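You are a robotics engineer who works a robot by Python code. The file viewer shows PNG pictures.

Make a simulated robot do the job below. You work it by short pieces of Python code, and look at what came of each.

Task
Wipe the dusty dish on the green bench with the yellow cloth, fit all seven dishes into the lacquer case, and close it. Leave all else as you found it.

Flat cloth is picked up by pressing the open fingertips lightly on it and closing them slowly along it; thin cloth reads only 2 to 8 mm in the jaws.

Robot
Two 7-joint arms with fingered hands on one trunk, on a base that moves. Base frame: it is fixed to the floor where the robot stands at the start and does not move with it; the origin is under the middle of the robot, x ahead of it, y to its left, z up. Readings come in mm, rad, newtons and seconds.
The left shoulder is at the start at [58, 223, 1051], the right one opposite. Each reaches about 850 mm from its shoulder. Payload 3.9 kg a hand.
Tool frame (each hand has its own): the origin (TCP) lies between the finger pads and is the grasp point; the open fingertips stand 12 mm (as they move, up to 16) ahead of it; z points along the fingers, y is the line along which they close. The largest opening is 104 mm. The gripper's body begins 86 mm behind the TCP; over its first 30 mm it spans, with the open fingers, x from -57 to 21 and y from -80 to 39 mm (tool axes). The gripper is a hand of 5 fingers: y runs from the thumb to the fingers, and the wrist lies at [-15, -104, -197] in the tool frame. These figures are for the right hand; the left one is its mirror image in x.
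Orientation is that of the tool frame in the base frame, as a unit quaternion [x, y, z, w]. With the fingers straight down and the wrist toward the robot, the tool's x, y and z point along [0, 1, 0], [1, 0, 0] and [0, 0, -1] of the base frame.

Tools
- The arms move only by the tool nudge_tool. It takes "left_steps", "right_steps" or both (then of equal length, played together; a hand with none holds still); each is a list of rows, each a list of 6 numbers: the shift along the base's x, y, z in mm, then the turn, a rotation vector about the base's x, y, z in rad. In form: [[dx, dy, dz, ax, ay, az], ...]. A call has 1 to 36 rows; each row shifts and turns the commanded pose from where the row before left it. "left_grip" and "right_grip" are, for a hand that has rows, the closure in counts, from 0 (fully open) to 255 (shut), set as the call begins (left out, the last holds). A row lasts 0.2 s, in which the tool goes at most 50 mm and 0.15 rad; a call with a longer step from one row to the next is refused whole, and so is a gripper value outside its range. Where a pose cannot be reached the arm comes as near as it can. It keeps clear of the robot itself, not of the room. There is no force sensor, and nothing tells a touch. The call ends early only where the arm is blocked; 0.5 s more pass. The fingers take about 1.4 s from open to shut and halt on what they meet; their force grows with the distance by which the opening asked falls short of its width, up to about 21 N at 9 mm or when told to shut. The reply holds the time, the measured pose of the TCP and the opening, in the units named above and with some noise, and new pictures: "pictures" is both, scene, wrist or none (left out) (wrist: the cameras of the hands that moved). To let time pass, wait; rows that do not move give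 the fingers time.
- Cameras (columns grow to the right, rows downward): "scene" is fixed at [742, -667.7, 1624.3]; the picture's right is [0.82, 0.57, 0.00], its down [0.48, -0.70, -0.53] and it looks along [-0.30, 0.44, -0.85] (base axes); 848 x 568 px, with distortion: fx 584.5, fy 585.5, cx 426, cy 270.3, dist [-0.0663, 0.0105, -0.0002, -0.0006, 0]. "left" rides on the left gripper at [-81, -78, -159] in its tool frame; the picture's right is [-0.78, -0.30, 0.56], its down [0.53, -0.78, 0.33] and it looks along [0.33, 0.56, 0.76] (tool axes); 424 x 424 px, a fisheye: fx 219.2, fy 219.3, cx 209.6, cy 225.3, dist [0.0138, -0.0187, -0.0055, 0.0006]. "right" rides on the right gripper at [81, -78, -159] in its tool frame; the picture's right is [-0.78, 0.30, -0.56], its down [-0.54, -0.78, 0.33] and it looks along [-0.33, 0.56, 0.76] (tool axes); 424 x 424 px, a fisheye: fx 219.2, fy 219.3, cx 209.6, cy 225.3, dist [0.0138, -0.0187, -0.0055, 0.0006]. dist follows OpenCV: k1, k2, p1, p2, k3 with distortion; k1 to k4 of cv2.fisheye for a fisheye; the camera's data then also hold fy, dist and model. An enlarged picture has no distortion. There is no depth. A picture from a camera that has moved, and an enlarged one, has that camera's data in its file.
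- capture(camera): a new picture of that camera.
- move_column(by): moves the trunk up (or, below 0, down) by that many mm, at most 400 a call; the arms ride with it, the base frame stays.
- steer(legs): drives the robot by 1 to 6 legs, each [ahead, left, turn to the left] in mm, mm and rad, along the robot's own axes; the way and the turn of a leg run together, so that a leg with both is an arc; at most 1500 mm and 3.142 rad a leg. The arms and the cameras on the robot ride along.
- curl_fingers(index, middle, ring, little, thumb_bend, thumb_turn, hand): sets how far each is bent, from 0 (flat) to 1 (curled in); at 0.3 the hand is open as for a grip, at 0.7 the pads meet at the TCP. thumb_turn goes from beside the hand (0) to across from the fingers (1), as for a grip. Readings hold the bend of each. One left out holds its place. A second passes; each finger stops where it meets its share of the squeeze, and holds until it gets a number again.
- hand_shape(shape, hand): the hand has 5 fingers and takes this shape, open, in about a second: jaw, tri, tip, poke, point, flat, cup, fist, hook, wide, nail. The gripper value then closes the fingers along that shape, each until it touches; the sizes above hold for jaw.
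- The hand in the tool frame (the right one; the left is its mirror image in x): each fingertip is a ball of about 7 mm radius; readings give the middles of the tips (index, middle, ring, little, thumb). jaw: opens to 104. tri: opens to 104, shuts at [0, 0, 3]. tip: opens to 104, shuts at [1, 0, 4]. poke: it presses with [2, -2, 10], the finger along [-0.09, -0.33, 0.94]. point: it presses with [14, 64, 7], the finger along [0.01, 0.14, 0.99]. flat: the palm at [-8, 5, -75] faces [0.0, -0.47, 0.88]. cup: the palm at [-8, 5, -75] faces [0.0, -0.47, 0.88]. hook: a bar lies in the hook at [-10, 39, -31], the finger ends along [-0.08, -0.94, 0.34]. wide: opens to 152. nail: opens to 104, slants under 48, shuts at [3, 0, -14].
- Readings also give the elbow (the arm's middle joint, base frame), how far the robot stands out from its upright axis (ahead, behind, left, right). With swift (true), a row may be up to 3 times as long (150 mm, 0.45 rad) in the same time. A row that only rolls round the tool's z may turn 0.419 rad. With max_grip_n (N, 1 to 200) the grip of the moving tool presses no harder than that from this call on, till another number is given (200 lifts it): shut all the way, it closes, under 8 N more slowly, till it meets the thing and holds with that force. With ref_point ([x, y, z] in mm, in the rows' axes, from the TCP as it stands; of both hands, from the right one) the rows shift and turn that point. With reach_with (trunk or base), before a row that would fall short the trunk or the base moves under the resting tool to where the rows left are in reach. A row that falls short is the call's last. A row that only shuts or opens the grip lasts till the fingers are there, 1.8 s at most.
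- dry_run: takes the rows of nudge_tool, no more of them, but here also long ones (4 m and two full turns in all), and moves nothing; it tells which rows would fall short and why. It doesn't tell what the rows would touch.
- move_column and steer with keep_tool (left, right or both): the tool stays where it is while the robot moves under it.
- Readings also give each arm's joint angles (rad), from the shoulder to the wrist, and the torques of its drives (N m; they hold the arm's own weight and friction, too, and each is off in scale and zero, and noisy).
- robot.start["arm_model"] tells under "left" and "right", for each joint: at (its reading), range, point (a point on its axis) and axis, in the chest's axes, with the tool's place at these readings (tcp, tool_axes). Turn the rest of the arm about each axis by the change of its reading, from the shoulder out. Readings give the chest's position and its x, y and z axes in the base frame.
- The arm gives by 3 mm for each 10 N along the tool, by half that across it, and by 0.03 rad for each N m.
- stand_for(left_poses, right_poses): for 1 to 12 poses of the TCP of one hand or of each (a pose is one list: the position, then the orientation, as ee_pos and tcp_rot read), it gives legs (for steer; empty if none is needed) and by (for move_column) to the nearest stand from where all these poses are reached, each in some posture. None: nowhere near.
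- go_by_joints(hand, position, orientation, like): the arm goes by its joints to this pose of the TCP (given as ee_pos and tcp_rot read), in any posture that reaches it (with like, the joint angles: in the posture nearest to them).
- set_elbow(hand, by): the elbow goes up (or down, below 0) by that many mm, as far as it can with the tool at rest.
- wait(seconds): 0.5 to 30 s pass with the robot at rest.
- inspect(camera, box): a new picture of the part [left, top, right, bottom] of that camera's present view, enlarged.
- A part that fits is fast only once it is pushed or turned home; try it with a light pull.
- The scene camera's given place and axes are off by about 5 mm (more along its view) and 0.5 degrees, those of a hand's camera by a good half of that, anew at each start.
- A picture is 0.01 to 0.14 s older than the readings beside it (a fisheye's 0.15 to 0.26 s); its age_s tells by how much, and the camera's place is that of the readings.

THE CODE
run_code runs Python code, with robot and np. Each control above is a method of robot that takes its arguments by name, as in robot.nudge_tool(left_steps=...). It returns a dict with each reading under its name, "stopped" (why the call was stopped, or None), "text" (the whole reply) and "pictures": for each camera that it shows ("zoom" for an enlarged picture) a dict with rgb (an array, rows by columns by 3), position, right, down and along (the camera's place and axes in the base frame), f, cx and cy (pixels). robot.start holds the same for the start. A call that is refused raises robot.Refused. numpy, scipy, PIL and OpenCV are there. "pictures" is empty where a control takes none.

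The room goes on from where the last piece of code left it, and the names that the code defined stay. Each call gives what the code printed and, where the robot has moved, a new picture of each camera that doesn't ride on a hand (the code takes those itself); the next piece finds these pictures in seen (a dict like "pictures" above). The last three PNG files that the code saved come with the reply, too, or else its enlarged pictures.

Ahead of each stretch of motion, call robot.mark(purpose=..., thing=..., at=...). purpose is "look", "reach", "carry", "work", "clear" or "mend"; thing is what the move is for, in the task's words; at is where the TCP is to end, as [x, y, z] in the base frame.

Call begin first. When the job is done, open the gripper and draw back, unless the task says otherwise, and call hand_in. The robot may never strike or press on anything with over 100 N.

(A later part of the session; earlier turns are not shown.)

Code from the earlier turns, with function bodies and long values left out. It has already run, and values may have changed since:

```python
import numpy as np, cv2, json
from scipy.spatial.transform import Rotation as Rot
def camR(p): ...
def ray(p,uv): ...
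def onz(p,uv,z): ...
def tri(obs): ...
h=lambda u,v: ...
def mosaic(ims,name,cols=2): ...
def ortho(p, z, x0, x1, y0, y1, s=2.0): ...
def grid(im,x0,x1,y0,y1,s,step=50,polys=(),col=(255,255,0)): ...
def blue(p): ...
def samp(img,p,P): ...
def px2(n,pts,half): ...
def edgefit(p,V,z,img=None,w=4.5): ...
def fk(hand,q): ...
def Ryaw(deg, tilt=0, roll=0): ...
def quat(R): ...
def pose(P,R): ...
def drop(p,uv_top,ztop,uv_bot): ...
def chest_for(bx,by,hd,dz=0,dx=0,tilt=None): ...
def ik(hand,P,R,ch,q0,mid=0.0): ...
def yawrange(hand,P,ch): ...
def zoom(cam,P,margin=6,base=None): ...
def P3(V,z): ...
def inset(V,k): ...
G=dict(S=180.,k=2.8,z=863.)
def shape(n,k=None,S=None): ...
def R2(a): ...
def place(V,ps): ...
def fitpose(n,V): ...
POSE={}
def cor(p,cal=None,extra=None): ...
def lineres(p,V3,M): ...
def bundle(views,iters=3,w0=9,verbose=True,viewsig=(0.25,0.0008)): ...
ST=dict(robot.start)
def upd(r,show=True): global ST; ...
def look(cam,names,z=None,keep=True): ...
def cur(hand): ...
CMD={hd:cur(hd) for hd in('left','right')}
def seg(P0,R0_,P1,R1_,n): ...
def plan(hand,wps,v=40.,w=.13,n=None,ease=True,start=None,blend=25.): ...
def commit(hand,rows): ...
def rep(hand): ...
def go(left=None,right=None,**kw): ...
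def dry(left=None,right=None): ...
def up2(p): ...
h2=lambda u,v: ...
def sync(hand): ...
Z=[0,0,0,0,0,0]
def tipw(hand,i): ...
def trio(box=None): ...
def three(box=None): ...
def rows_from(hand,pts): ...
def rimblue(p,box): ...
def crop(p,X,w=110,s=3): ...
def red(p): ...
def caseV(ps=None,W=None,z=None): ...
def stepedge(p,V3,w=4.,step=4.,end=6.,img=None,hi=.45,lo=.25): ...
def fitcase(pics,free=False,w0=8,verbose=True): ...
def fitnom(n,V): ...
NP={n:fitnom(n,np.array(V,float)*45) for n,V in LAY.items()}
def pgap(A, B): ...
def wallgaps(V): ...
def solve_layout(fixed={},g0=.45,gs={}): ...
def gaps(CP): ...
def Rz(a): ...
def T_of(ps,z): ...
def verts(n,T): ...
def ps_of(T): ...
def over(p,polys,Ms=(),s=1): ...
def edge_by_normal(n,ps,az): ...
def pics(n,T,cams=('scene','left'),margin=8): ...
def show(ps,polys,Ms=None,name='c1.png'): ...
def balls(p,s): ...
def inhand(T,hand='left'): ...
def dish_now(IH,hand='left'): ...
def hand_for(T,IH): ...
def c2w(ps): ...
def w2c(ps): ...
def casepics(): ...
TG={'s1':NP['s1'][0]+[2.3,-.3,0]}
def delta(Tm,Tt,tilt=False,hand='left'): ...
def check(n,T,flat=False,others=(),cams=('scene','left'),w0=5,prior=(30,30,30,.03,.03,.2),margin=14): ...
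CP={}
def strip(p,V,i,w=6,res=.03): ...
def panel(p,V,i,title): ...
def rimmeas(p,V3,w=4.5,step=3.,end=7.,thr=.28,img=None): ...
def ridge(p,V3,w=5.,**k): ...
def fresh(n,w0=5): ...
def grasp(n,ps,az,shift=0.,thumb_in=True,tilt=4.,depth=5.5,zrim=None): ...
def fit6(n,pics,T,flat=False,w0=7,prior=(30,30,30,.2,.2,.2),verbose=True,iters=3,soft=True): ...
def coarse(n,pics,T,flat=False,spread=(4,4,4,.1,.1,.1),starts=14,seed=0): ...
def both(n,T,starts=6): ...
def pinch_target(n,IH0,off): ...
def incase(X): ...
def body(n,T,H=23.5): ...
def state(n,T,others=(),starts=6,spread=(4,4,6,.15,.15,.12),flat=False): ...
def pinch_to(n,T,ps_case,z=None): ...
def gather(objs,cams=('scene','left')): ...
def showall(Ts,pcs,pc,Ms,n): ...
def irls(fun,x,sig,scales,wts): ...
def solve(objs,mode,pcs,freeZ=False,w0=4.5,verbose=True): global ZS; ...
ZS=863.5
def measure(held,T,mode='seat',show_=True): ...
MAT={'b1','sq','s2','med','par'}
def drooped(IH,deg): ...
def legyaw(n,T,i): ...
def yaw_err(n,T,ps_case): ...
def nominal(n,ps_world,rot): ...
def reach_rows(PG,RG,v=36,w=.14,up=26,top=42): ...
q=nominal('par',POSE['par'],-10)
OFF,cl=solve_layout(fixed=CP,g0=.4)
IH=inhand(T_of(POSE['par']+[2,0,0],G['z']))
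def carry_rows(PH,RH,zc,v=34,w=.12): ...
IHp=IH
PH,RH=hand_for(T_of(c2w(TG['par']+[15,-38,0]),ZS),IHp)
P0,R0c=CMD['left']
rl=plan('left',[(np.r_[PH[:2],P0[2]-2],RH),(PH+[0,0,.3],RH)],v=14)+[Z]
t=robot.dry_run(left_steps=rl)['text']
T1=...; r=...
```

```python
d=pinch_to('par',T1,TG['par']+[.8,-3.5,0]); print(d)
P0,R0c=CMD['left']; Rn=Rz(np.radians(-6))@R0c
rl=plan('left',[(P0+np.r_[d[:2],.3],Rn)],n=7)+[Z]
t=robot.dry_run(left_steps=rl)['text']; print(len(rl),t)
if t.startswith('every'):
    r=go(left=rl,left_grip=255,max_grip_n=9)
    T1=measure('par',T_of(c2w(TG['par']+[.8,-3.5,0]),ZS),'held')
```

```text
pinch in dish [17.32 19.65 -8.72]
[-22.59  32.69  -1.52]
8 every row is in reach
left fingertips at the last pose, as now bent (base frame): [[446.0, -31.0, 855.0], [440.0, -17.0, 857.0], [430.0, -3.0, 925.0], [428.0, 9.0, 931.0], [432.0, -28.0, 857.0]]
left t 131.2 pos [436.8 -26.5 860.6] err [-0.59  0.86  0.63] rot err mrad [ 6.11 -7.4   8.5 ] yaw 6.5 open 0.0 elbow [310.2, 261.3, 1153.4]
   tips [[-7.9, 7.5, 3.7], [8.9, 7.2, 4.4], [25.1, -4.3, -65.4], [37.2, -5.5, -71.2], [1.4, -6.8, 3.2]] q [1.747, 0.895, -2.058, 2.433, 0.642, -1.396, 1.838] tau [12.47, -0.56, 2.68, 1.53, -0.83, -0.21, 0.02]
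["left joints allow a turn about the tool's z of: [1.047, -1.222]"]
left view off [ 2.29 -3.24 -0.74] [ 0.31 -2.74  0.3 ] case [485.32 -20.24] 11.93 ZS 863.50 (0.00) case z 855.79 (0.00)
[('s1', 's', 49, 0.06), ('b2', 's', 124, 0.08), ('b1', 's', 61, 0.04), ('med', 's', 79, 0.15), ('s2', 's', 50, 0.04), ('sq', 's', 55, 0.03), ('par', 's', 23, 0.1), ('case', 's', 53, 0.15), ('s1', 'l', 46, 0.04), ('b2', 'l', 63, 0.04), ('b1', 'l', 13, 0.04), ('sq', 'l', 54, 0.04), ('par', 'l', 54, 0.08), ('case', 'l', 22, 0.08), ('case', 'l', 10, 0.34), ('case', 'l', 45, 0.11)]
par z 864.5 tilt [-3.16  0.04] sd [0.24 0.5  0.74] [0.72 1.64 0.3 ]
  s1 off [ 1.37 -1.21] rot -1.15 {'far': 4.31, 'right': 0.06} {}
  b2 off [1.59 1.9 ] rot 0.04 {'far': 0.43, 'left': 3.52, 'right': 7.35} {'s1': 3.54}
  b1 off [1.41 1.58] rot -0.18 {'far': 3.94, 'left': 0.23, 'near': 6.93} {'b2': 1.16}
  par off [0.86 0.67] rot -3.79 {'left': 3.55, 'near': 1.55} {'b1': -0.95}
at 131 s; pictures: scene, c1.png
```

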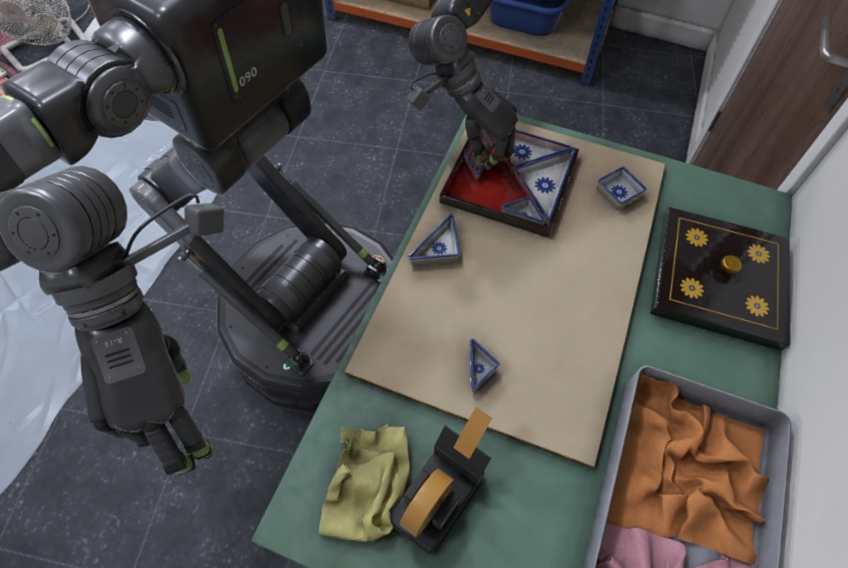

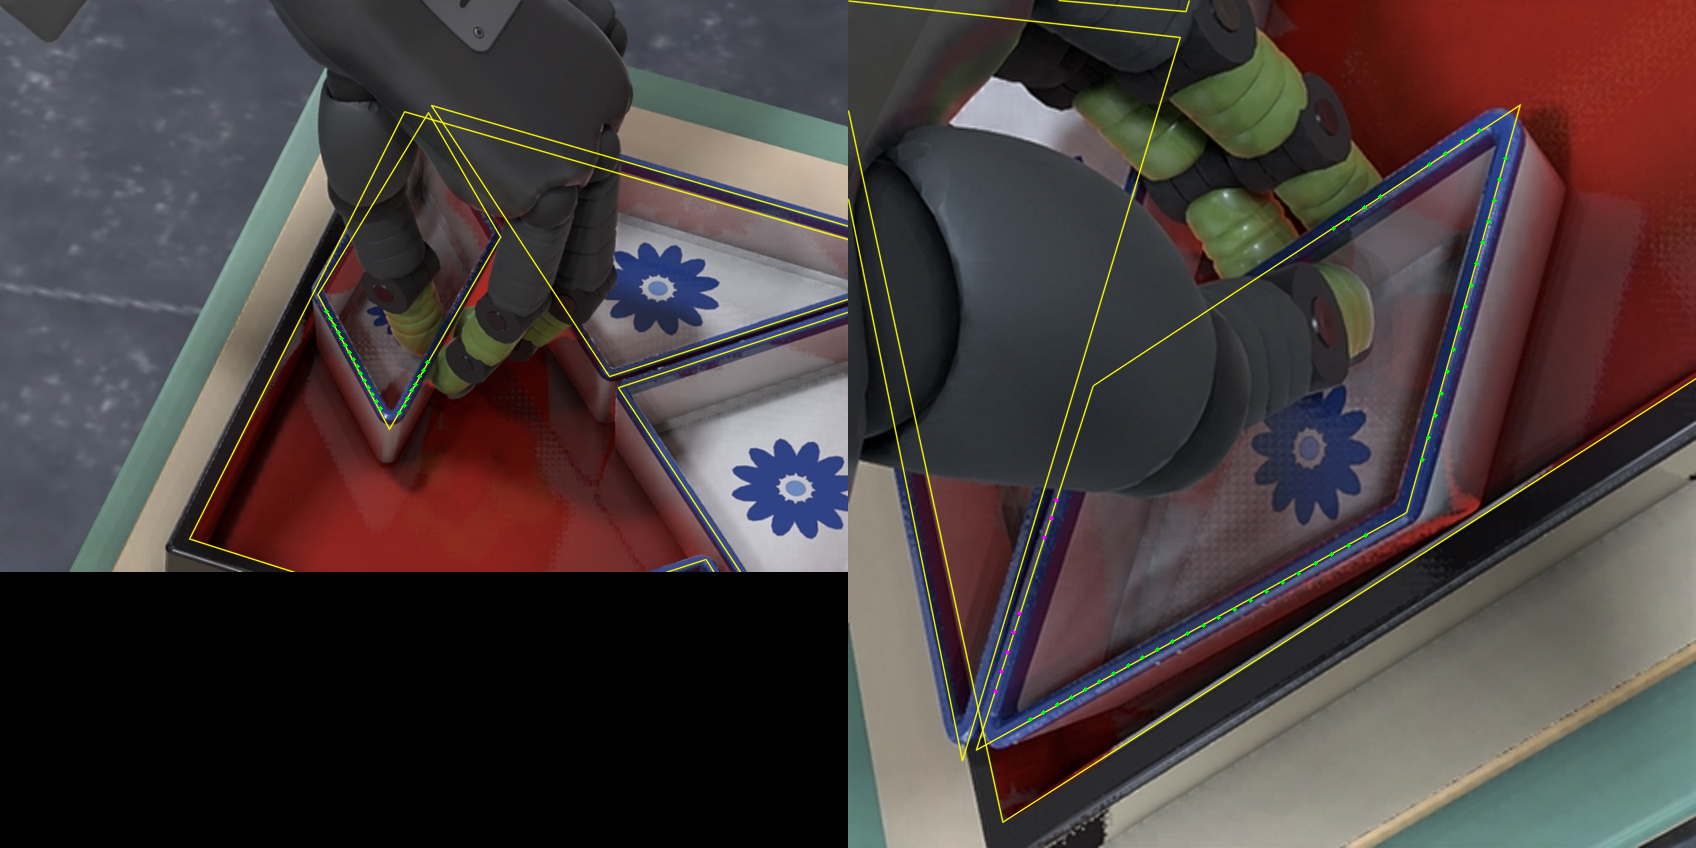

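```python
import inspect as _i
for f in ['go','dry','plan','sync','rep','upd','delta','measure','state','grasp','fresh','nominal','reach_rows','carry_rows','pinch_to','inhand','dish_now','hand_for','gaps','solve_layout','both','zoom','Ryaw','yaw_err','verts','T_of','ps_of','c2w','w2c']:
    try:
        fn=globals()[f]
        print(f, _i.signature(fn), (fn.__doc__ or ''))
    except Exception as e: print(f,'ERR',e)
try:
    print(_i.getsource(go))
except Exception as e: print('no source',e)
print(TG); print(CP); print(MAT); print(NP)
print(CMD)
Pn,Rn=delta(T1,T_of(c2w(TG['par']),ZS)); print(Pn,Rn)
```

```text
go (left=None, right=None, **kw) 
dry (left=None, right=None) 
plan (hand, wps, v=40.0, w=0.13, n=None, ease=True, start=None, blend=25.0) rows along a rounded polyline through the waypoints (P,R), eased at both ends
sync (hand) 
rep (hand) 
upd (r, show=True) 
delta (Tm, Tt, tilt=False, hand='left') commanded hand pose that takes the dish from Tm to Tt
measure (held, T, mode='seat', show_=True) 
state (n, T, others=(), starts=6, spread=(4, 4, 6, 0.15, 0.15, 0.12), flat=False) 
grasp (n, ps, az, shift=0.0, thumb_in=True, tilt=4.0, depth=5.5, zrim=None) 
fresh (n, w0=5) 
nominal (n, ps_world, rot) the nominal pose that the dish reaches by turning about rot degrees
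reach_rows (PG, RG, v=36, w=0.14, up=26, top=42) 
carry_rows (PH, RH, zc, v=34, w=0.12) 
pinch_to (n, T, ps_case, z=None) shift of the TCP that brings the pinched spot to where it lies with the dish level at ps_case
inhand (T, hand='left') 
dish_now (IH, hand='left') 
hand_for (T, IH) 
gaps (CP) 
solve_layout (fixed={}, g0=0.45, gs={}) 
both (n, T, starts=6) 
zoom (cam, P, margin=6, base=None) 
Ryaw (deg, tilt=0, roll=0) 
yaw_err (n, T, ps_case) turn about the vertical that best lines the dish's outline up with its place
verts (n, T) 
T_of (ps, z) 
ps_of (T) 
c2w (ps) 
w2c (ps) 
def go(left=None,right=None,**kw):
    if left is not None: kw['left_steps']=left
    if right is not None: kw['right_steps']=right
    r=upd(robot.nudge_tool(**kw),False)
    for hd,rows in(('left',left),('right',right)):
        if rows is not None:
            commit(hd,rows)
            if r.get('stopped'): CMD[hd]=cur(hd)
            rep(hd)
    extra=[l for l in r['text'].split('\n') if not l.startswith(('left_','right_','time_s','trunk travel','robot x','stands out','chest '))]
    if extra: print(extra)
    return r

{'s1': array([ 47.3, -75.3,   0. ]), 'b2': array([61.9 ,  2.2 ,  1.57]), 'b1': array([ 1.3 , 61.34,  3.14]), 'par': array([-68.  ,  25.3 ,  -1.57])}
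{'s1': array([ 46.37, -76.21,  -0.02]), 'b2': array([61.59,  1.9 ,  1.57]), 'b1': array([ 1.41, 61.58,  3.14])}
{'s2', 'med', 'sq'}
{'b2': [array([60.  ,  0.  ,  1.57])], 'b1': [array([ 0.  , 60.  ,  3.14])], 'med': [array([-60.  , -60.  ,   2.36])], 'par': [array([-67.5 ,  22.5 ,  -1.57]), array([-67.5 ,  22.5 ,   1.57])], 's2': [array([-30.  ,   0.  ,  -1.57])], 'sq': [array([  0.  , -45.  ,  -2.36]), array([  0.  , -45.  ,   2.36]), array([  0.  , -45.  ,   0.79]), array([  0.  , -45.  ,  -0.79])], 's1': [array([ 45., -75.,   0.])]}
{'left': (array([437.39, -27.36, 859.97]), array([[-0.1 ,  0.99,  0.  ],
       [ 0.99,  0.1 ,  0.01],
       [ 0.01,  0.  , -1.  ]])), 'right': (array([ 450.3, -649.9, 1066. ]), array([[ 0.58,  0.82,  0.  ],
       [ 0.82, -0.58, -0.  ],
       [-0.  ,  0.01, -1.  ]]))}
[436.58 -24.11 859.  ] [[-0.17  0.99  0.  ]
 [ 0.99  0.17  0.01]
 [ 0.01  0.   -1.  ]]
at 131 s; pictures: none, as the robot has not moved
```

```python
robot.mark(purpose='work',thing='parallelogram dish into its slot in the case',at=Pn.tolist())
r=go(left=plan('left',[(Pn,Rn)],n=3)+[Z])
T1=measure('par',T_of(c2w(TG['par']),ZS),'held')
print(T1[1], ps_of(T1), T1[0][:,2])
```

```text
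left t 132.0 pos [436.7 -23.6 859.2] err [0.12 0.51 0.2 ] rot err mrad [ 1.76 -3.47 -5.2 ] yaw 9.5 open 0.0 elbow [312.2, 259.4, 1150.9]
   tips [[-7.9, 7.5, 3.7], [8.9, 7.2, 4.4], [25.1, -4.3, -65.4], [37.2, -5.5, -71.2], [1.4, -6.8, 3.2]] q [1.735, 0.89, -2.047, 2.429, 0.654, -1.431, 1.881] tau [12.26, -1.21, 2.81, 1.16, -0.7, -0.26, 0.02]
["left joints allow a turn about the tool's z of: [1.047, -1.222]"]
left view off [-0.33 -0.02  0.44] [-3.73 -4.24 -0.08] case [485.78 -20.69] 11.57 ZS 863.50 (0.00) case z 855.79 (0.00)
[('s1', 's', 49, 0.07), ('b2', 's', 124, 0.09), ('b1', 's', 61, 0.04), ('med', 's', 79, 0.16), ('s2', 's', 50, 0.04), ('sq', 's', 55, 0.03), ('par', 's', 22, 0.07), ('case', 's', 54, 0.18), ('s1', 'l', 46, 0.06), ('b2', 'l', 69, 0.03), ('b1', 'l', 11, 0.08), ('sq', 'l', 55, 0.06), ('par', 'l', 56, 0.1), ('case', 'l', 23, 0.17), ('case', 'l', 17, 1.05), ('case', 'l', 47, 0.3)]
par z 865.8 tilt [-1.98 -2.76] sd [0.24 0.53 0.77] [0.61 1.63 0.36]
  s1 off [ 1.38 -0.48] rot -0.76 {'far': 4.2, 'right': 1.06} {}
  b2 off [1.2  2.78] rot 0.37 {'far': 0.32, 'left': 2.47, 'right': 8.4} {'s1': 3.65}
  b1 off [0.62 2.13] rot 0.23 {'far': 4.92, 'left': -0.39, 'near': 5.95} {'b2': 1.31}
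  par off [-0.62  3.78] rot 0.07 {'left': 1.67, 'near': 1.37} {'b1': 1.02}
[413.77  -8.6  865.82] [413.77  -8.6   -1.37] [-0.02 -0.05  1.  ]
at 132 s; pictures: scene, c1.png
```

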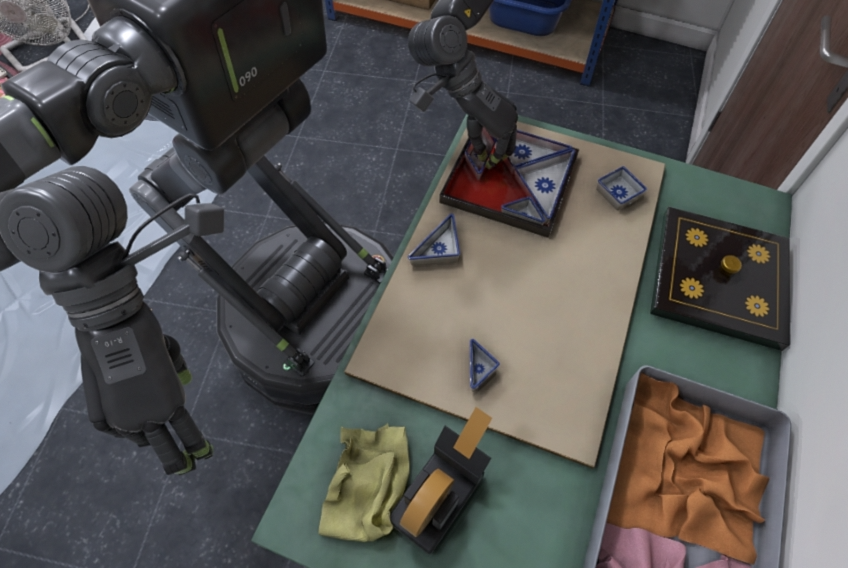

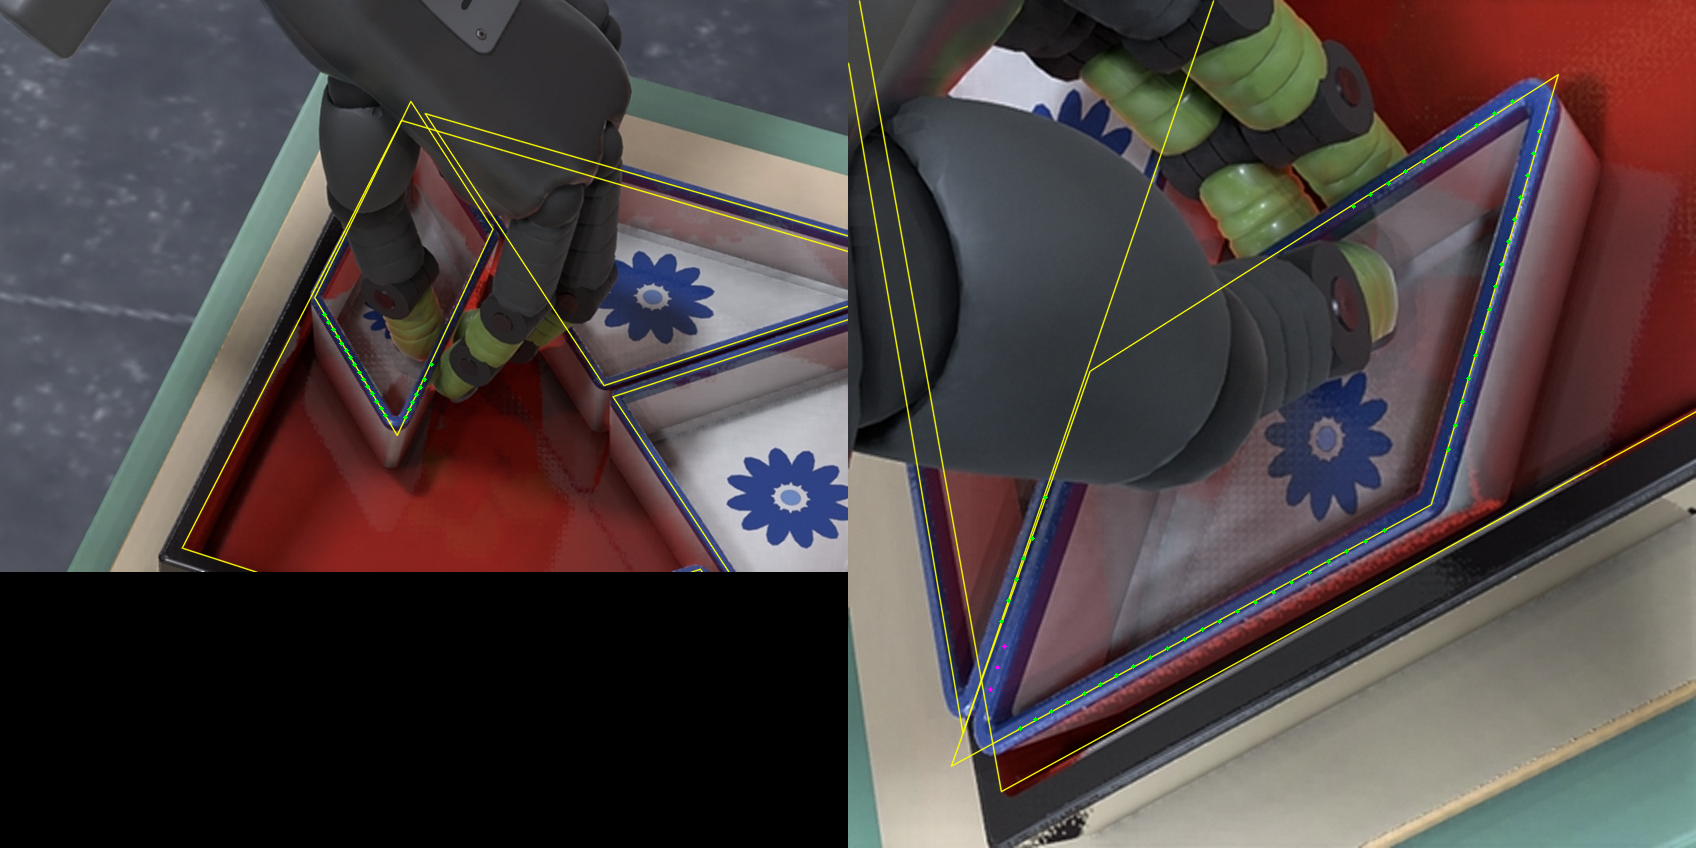

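```python
robot.mark(purpose='clear',thing='parallelogram dish',at=(CMD['left'][0]+[0,0,26]).tolist())
r=go(left=[Z,Z],left_grip=226)
T1=measure('par',T_of(c2w(TG['par']),ZS),'held')
print(T1[1], ps_of(T1), T1[0][:,2])
```

```text
left t 133.7 pos [437.3 -23.6 858. ] err [ 0.72  0.51 -1.  ] rot err mrad [ 4.57 -3.26  3.25] yaw 10.0 open 12.4 elbow [313.5, 258.2, 1151.9]
   tips [[-8.1, 13.4, 3.1], [7.6, 13.5, 3.0], [24.7, -6.6, -57.1], [36.5, -7.6, -63.0], [0.7, -14.4, 2.8]] q [1.731, 0.885, -2.046, 2.429, 0.654, -1.44, 1.892] tau [12.36, -0.75, 2.88, 1.56, -0.81, -0.14, 0.06]
["left joints allow a turn about the tool's z of: [1.047, -1.222]"]
left view off [ 0.94 -0.02  0.26] [-2.26  0.7   0.5 ] case [485.89 -20.7 ] 11.47 ZS 863.50 (0.00) case z 855.79 (0.00)
[('s1', 's', 49, 0.08), ('b2', 's', 124, 0.09), ('b1', 's', 60, 0.04), ('med', 's', 79, 0.15), ('s2', 's', 50, 0.04), ('sq', 's', 55, 0.03), ('par', 's', 22, 0.08), ('case', 's', 53, 0.2), ('s1', 'l', 46, 0.07), ('b2', 'l', 71, 0.03), ('b1', 'l', 9, 0.05), ('sq', 'l', 54, 0.04), ('par', 'l', 56, 0.12), ('case', 'l', 22, 0.18), ('case', 'l', 17, 0.23), ('case', 'l', 52, 0.13)]
par z 865.4 tilt [-1.45 -3.23] sd [0.24 0.55 0.78] [0.63 1.61 0.37]
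  s1 off [ 1.47 -0.34] rot -0.68 {'far': 4.09, 'right': 1.27} {}
  b2 off [1.1 2.9] rot 0.48 {'far': 0.26, 'left': 2.3, 'right': 8.57} {'s1': 3.57}
  b1 off [0.44 2.19] rot 0.31 {'far': 5.14, 'left': -0.57, 'near': 5.73} {'b2': 1.28}
  par off [-1.29  4.4 ] rot 0.24 {'left': 1.11, 'near': 0.53} {'b1': 1.01}
[413.12  -8.02 865.37] [413.12  -8.02  -1.37] [-0.01 -0.06  1.  ]
at 134 s; pictures: scene, c1.png
```

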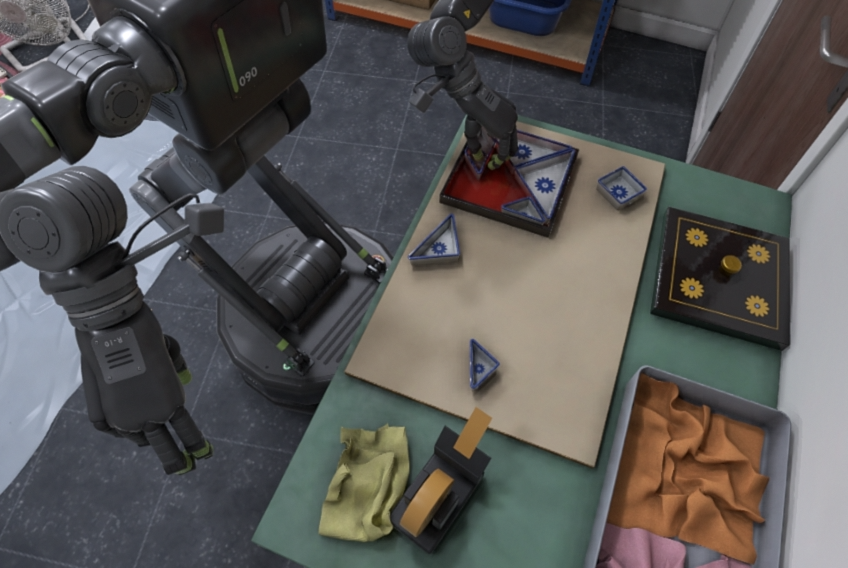

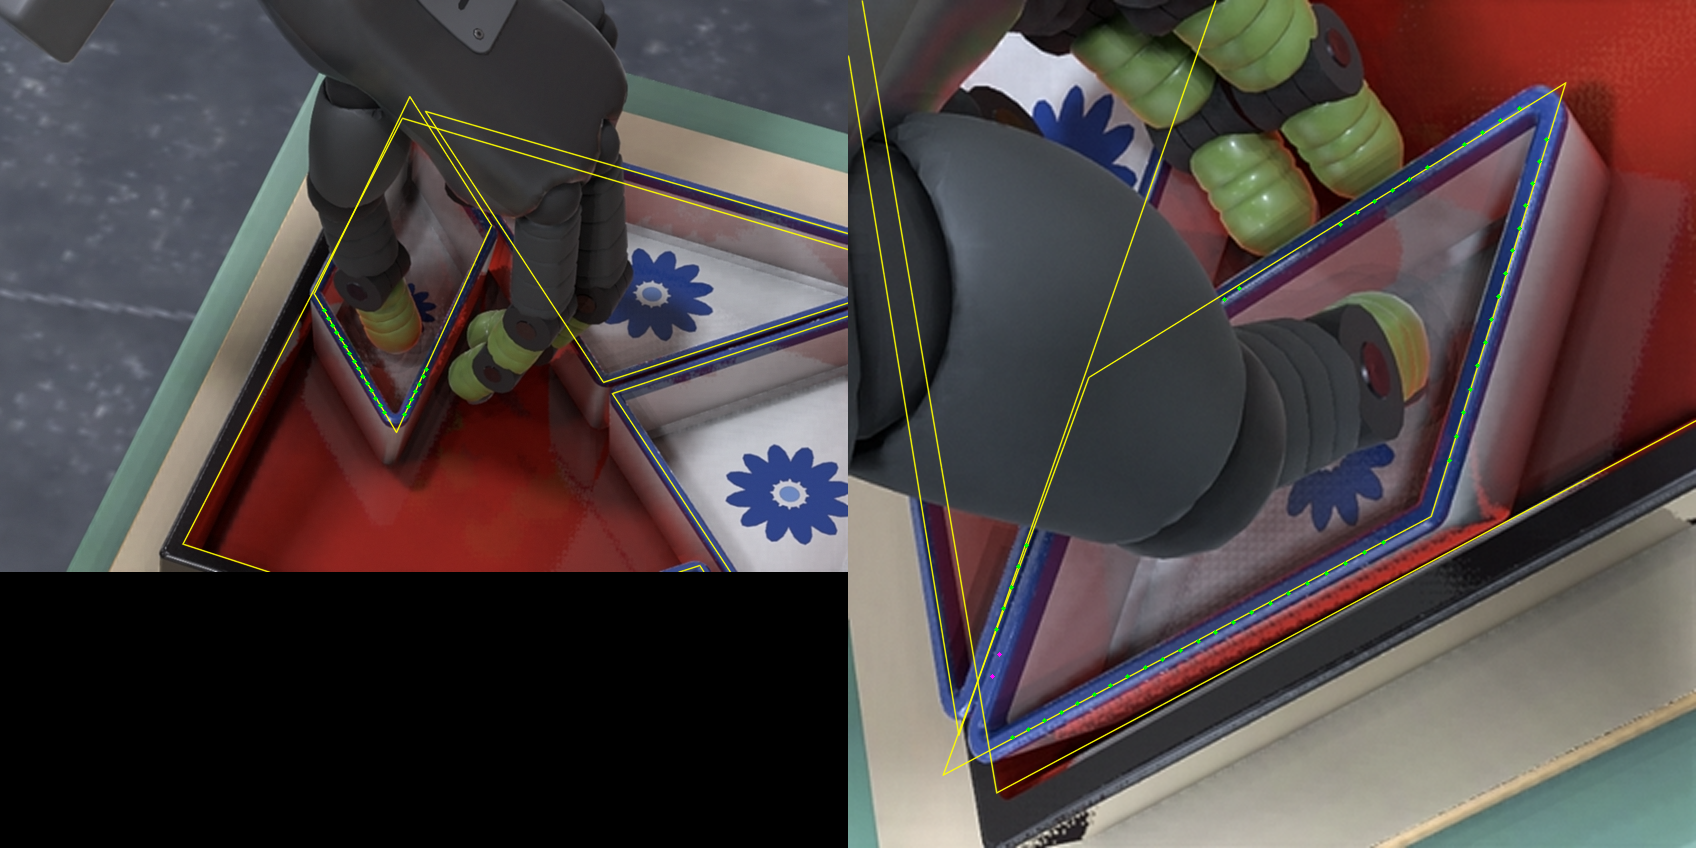

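```python
V=verts('par',T1); print(V)
k=np.argmax(V[:,1])
za=zoom('left',np.array([V[k]+[10,-30,0],V[k]+[-10,8,-12],V[k]+[10,8,0]]),margin=6)
from PIL import Image
Image.fromarray(za['rgb']).save('c1.png'); print(za['rgb'].shape, za['position'])
T2=measure('par',T_of(c2w(TG['par']),ZS),'seat',show_=False)
```

```text
[[380.9   48.32 868.34]
 [397.77 -33.1  863.64]
 [445.35 -64.36 862.4 ]
 [428.48  17.07 867.1 ]]
(424, 424, 3) [ 371.9 -117.7 1018.6]
left view off [ 0.95 -0.05  0.27] [-2.19  0.77  0.41] case [485.88 -20.68] 11.48 ZS 863.50 (0.00) case z 855.79 (0.00)
[('s1', 's', 49, 0.08), ('b2', 's', 124, 0.09), ('b1', 's', 60, 0.03), ('med', 's', 79, 0.15), ('s2', 's', 50, 0.04), ('sq', 's', 55, 0.03), ('par', 's', 22, 0.07), ('case', 's', 54, 0.2), ('s1', 'l', 46, 0.07), ('b2', 'l', 71, 0.03), ('b1', 'l', 9, 0.06), ('sq', 'l', 55, 0.04), ('par', 'l', 55, 0.16), ('case', 'l', 22, 0.17), ('case', 'l', 17, 0.2), ('case', 'l', 52, 0.14)]
  s1 off [ 1.47 -0.35] rot -0.68 {'far': 4.09, 'right': 1.25} {}
  b2 off [1.11 2.88] rot 0.47 {'far': 0.27, 'left': 2.33, 'right': 8.55} {'s1': 3.57}
  b1 off [0.46 2.17] rot 0.30 {'far': 5.12, 'left': -0.54, 'near': 5.75} {'b2': 1.28}
  par off [-0.75  4.03] rot -0.38 {'left': 1.26, 'near': 1.18} {'b1': 0.31}
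at 134 s; pictures: c1.png
```

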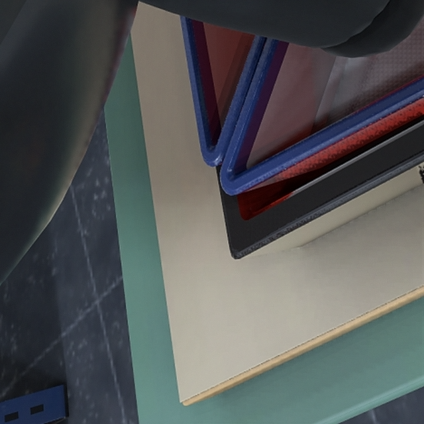

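```python
CP['par']=w2c(ps_of(T2))
fresh('s2'); print(POSE['s2'],np.degrees(POSE['s2'][2]))
print(shape('s2'))
for sh in (0,1.5,-1.5):
    PG,RG=grasp('s2',POSE['s2'],-12,shift=sh,tilt=0,depth=5.5)
V=place(shape('s2'),POSE['s2']); print(V)
print(solve_layout(fixed=CP,g0=0.45))
```

```text
s2 at [ 625.75 -357.2   857.43] yaw -57.48 tilt deg [ 0. -0.] sd [0.08 0.1  0.  ] [0.   0.   0.19] [[(22, -0.03), (14, -0.04), (14, -0.03)]]
[ 625.75 -357.2    -1.  ] -57.48269173157865
[[-39.29 -12.64]
 [ 39.29 -12.64]
 [  0.    26.65]]
edge 1 normal -12.5 s 36.7 of 55.6 pinch [ 644.15 -361.27  853.53]
edge 1 normal -12.5 s 38.2 of 55.6 pinch [ 644.47 -359.81  853.53]
edge 1 normal -12.5 s 35.2 of 55.6 pinch [ 643.83 -362.73  853.53]
[[ 593.98 -330.86]
 [ 636.21 -397.12]
 [ 648.22 -342.87]]
({'med': array([0.56, 0.56]), 's2': array([ 0., -0.]), 'sq': array([1.33, 1.33])}, np.float64(2.6530197546566034))
at 134 s; pictures: 748_zoom.png
```

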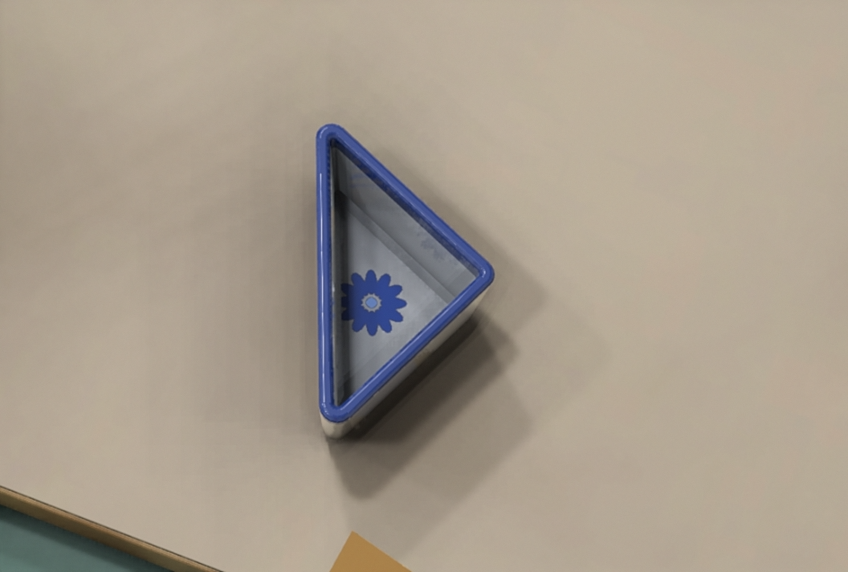

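```python
PG,RG=grasp('s2',POSE['s2'],-12,shift=-1,tilt=0,depth=5.5)
TG['s2']=NP['s2'][0]+[-1.1,3.8,0]
rows=reach_rows(PG,RG)
print(len(rows)); dry(left=rows)
IH0=(RG.T@T_of(POSE['s2'],G['z'])[0],RG.T@(T_of(POSE['s2'],G['z'])[1]-PG))
PF,RF=hand_for(T_of(c2w(TG['s2']+[6,-15,0]),ZS),IH0); print(PF,np.degrees(np.arctan2(RF[1,1],RF[0,1])))
P0,R0c=CMD['left']
dry(left=[np.r_[PF-P0+[0,0,10],Rot.from_matrix(RF@R0c.T).as_rotvec()].tolist(),[0,0,-10,0,0,0]])
print(np.array(rows).round(2))
```

```text
edge 1 normal -12.5 s 35.7 of 55.6 pinch [ 643.93 -362.25  853.53]
17
every row is in reach
left fingertips at the last pose, as now bent (base frame): [[655.0, -372.0, 853.0], [658.0, -356.0, 854.0], [642.0, -335.0, 913.0], [643.0, -323.0, 920.0], [630.0, -358.0, 854.0]]
[478.5  -47.78 863.1 ] -33.5201767027146
every row is in reach
left fingertips at the last pose, as now bent (base frame): [[486.0, -61.0, 859.0], [494.0, -47.0, 860.0], [486.0, -22.0, 919.0], [492.0, -12.0, 926.0], [467.0, -39.0, 860.0]]
[[  0.     0.    20.     0.     0.     0.  ]
 [ 10.82 -17.66  21.96  -0.     0.    -0.03]
 [ 17.42 -28.43  -0.27  -0.     0.    -0.03]
 [ 17.42 -28.43  -0.27  -0.     0.    -0.03]
 [ 17.42 -28.43  -0.27  -0.     0.    -0.03]
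 [ 17.42 -28.43  -0.27  -0.     0.    -0.03]
 [ 17.42 -28.43  -0.27  -0.     0.    -0.03]
 [ 17.42 -28.43  -0.27  -0.     0.    -0.03]
 [ 17.42 -28.43  -0.27  -0.     0.    -0.03]
 [ 17.42 -28.43  -0.27  -0.     0.    -0.03]
 [ 17.42 -28.43  -0.27  -0.     0.    -0.03]
 [ 17.42 -28.43  -0.27  -0.     0.    -0.03]
 [ 16.44 -26.84  -4.94  -0.     0.    -0.03]
 [  5.72  -9.34 -10.25  -0.     0.    -0.02]
 [  0.     0.   -12.     0.     0.     0.  ]
 [  0.     0.    -9.     0.     0.     0.  ]
 [  0.     0.    -5.     0.     0.     0.  ]]
at 134 s; pictures: scene
```

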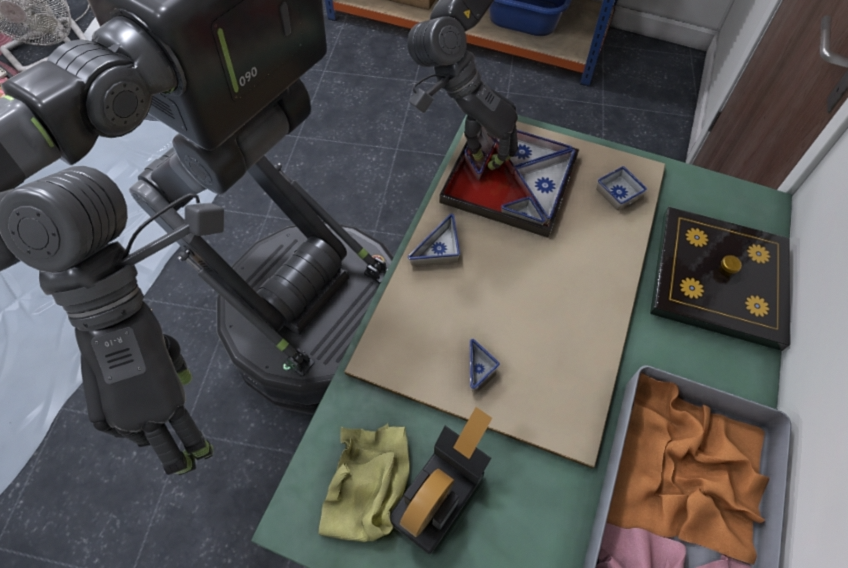

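```python
def reach_rows2(PG,RG,v=38,w=.14,top=44):
    P0,R0c=CMD['left']; rv=Rot.from_matrix(RG@R0c.T).as_rotvec(); d=(PG-P0)[:2]; u=np.r_[d/np.linalg.norm(d),0]; zt=max(P0[2],PG[2])+top
    Rm=lambda s: Rot.from_rotvec(rv*s).as_matrix()@R0c
    return [[0,0,9,0,0,0],[0,0,16,0,0,0]]+plan('left',[(np.r_[(P0+u*16)[:2],zt],Rm(.04)),(np.r_[(PG-u*16)[:2],zt-3],Rm(.96)),(PG+[0,0,26],RG)],v=v,w=w,start=(P0+[0,0,25],R0c))+[[0,0,-12,0,0,0],[0,0,-9,0,0,0],[0,0,-5,0,0,0]]
rows=reach_rows2(PG,RG)
robot.mark(purpose='reach',thing='second small triangle dish',at=PG.tolist())
r=go(left=rows)
T0=T_of(POSE['s2'],G['z'])
pp=[cor(p) for p in pics('s2',T0,margin=20)]
show(pp,[verts('s2',T0)],None) if False else mosaic([over(p,[verts('s2',T0)],s=1 if p['cam']=='scene' else 2) for p in pp],'c1.png')
measure(None,None)
```

```text
left t 138.1 pos [ 643.5 -360.8  857.3] err [-0.24  1.4   0.27] rot err mrad [ 2.2  -5.93  2.48] yaw -12.3 open 11.6 elbow [409.0, -51.9, 1093.9]
   tips [[-8.0, 12.8, 4.1], [7.6, 13.5, 3.0], [24.9, -7.4, -56.4], [35.9, -8.9, -62.1], [0.7, -14.4, 2.8]] q [1.511, -0.152, -1.66, 1.011, 0.913, -1.108, 1.134] tau [19.81, -1.84, 3.14, 0.52, -0.65, 0.19, 0.16]
["left joints allow a turn about the tool's z of: [1.222, -0.524]"]
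left view off [0.56 0.1  0.14] [ 1.17 -0.89 -0.41] case [485.39 -20.34] 11.94 ZS 863.50 (0.00) case z 855.79 (0.00)
[('s1', 's', 50, 0.06), ('b2', 's', 124, 0.07), ('b1', 's', 90, 0.05), ('med', 's', 5, 0.05), ('s2', 's', 26, 0.2), ('sq', 's', 55, 0.04), ('case', 's', 22, 0.02), ('s1', 'l', 35, 0.06), ('s2', 'l', 36, 0.08)]
  s1 off [ 1.33 -1.11] rot -1.17 {'far': 4.34, 'right': 0.15} {}
  b2 off [1.47 2.05] rot -0.02 {'far': 0.57, 'left': 3.39, 'right': 7.48} {'s1': 3.49}
  b1 off [1.26 1.79] rot -0.24 {'far': 4.06, 'left': -0.07, 'near': 6.81} {'b2': 1.21}
  par off [-0.12  4.14] rot -0.84 {'left': 0.99, 'near': 1.63} {'b1': 0.38}
at 138 s; pictures: scene, c1.png
```

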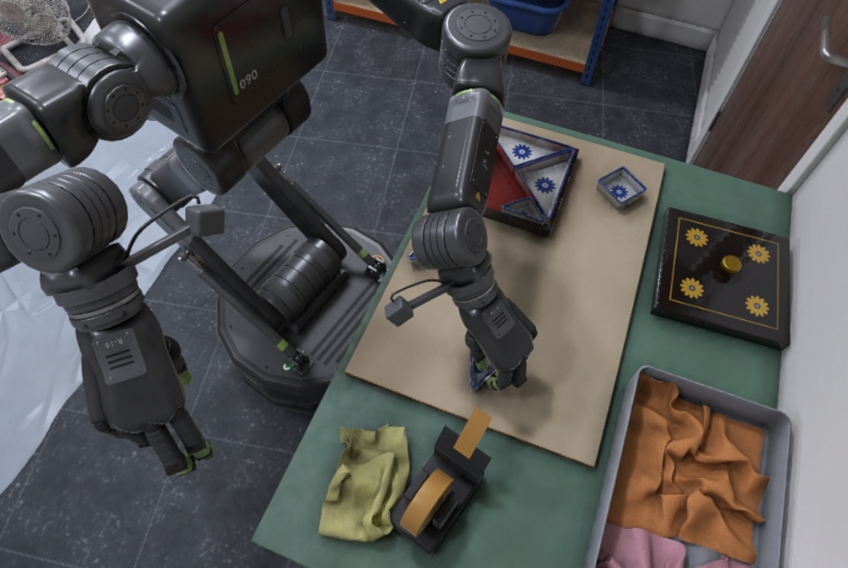

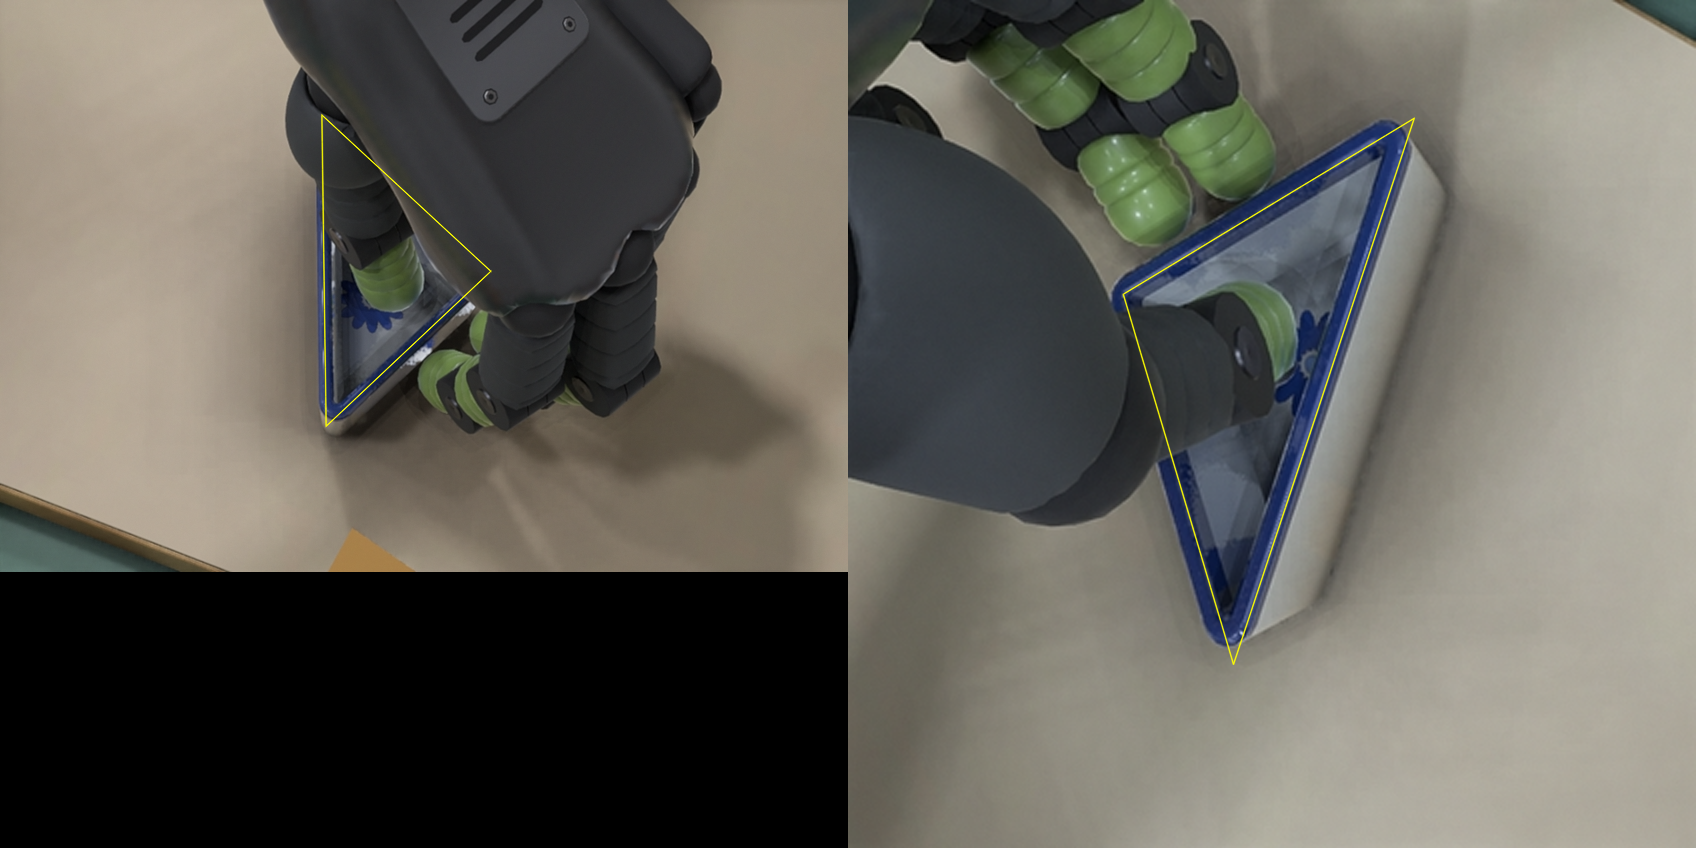

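```python
r=go(left=[Z,Z],left_grip=255,max_grip_n=9)
MAT.discard('s2')
T1=measure('s2',T0,'held'); print(T1[1],np.degrees(ps_of(T1)[2]))
IH=inhand(T1)
```

```text
left t 139.5 pos [ 643.3 -360.4  857. ] err [-0.44  1.8  -0.03] rot err mrad [ 2.2  -5.93  2.48] yaw -12.3 open 3.3 elbow [409.0, -51.9, 1093.9]
   tips [[-8.4, 7.4, 4.1], [9.1, 6.6, 2.2], [25.2, -6.5, -59.5], [35.0, -6.6, -66.2], [0.1, -6.8, 2.8]] q [1.511, -0.15, -1.66, 1.012, 0.913, -1.108, 1.136] tau [19.2, -0.82, 3.29, 1.17, -0.63, 0.22, 0.07]
["left joints allow a turn about the tool's z of: [1.222, -0.524]"]
left view off [ 0.81 -0.62 -0.51] [ 1.67 -0.12 -0.67] case [485.36 -20.34] 12.01 ZS 863.50 (0.00) case z 855.79 (0.00)
[('s1', 's', 50, 0.06), ('b2', 's', 124, 0.08), ('b1', 's', 90, 0.05), ('med', 's', 4, 0.04), ('sq', 's', 55, 0.04), ('s2', 's', 25, 0.11), ('case', 's', 24, 0.01), ('s1', 'l', 34, 0.07), ('s2', 'l', 33, 0.07)]
s2 z 858.1 tilt [ 0.92 -0.54] sd [0.32 0.62 1.39] [1.22 1.73 0.59]
  s1 off [ 1.29 -1.18] rot -1.25 {'far': 4.41, 'right': 0.03} {}
  b2 off [1.51 1.96] rot -0.09 {'far': 0.43, 'left': 3.51, 'right': 7.36} {'s1': 3.48}
  b1 off [1.36 1.78] rot -0.32 {'far': 3.92, 'left': -0.17, 'near': 6.95} {'b2': 1.21}
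  par off [-0.06  4.21] rot -0.91 {'left': 0.9, 'near': 1.67} {'b1': 0.39}
  s2 off [  96.1  -358.23] rot 20.76 {'far': -1.32, 'right': -309.74} {}
[ 624.56 -356.96  858.07] -57.229427357582715
at 139 s; pictures: scene, c1.png
```

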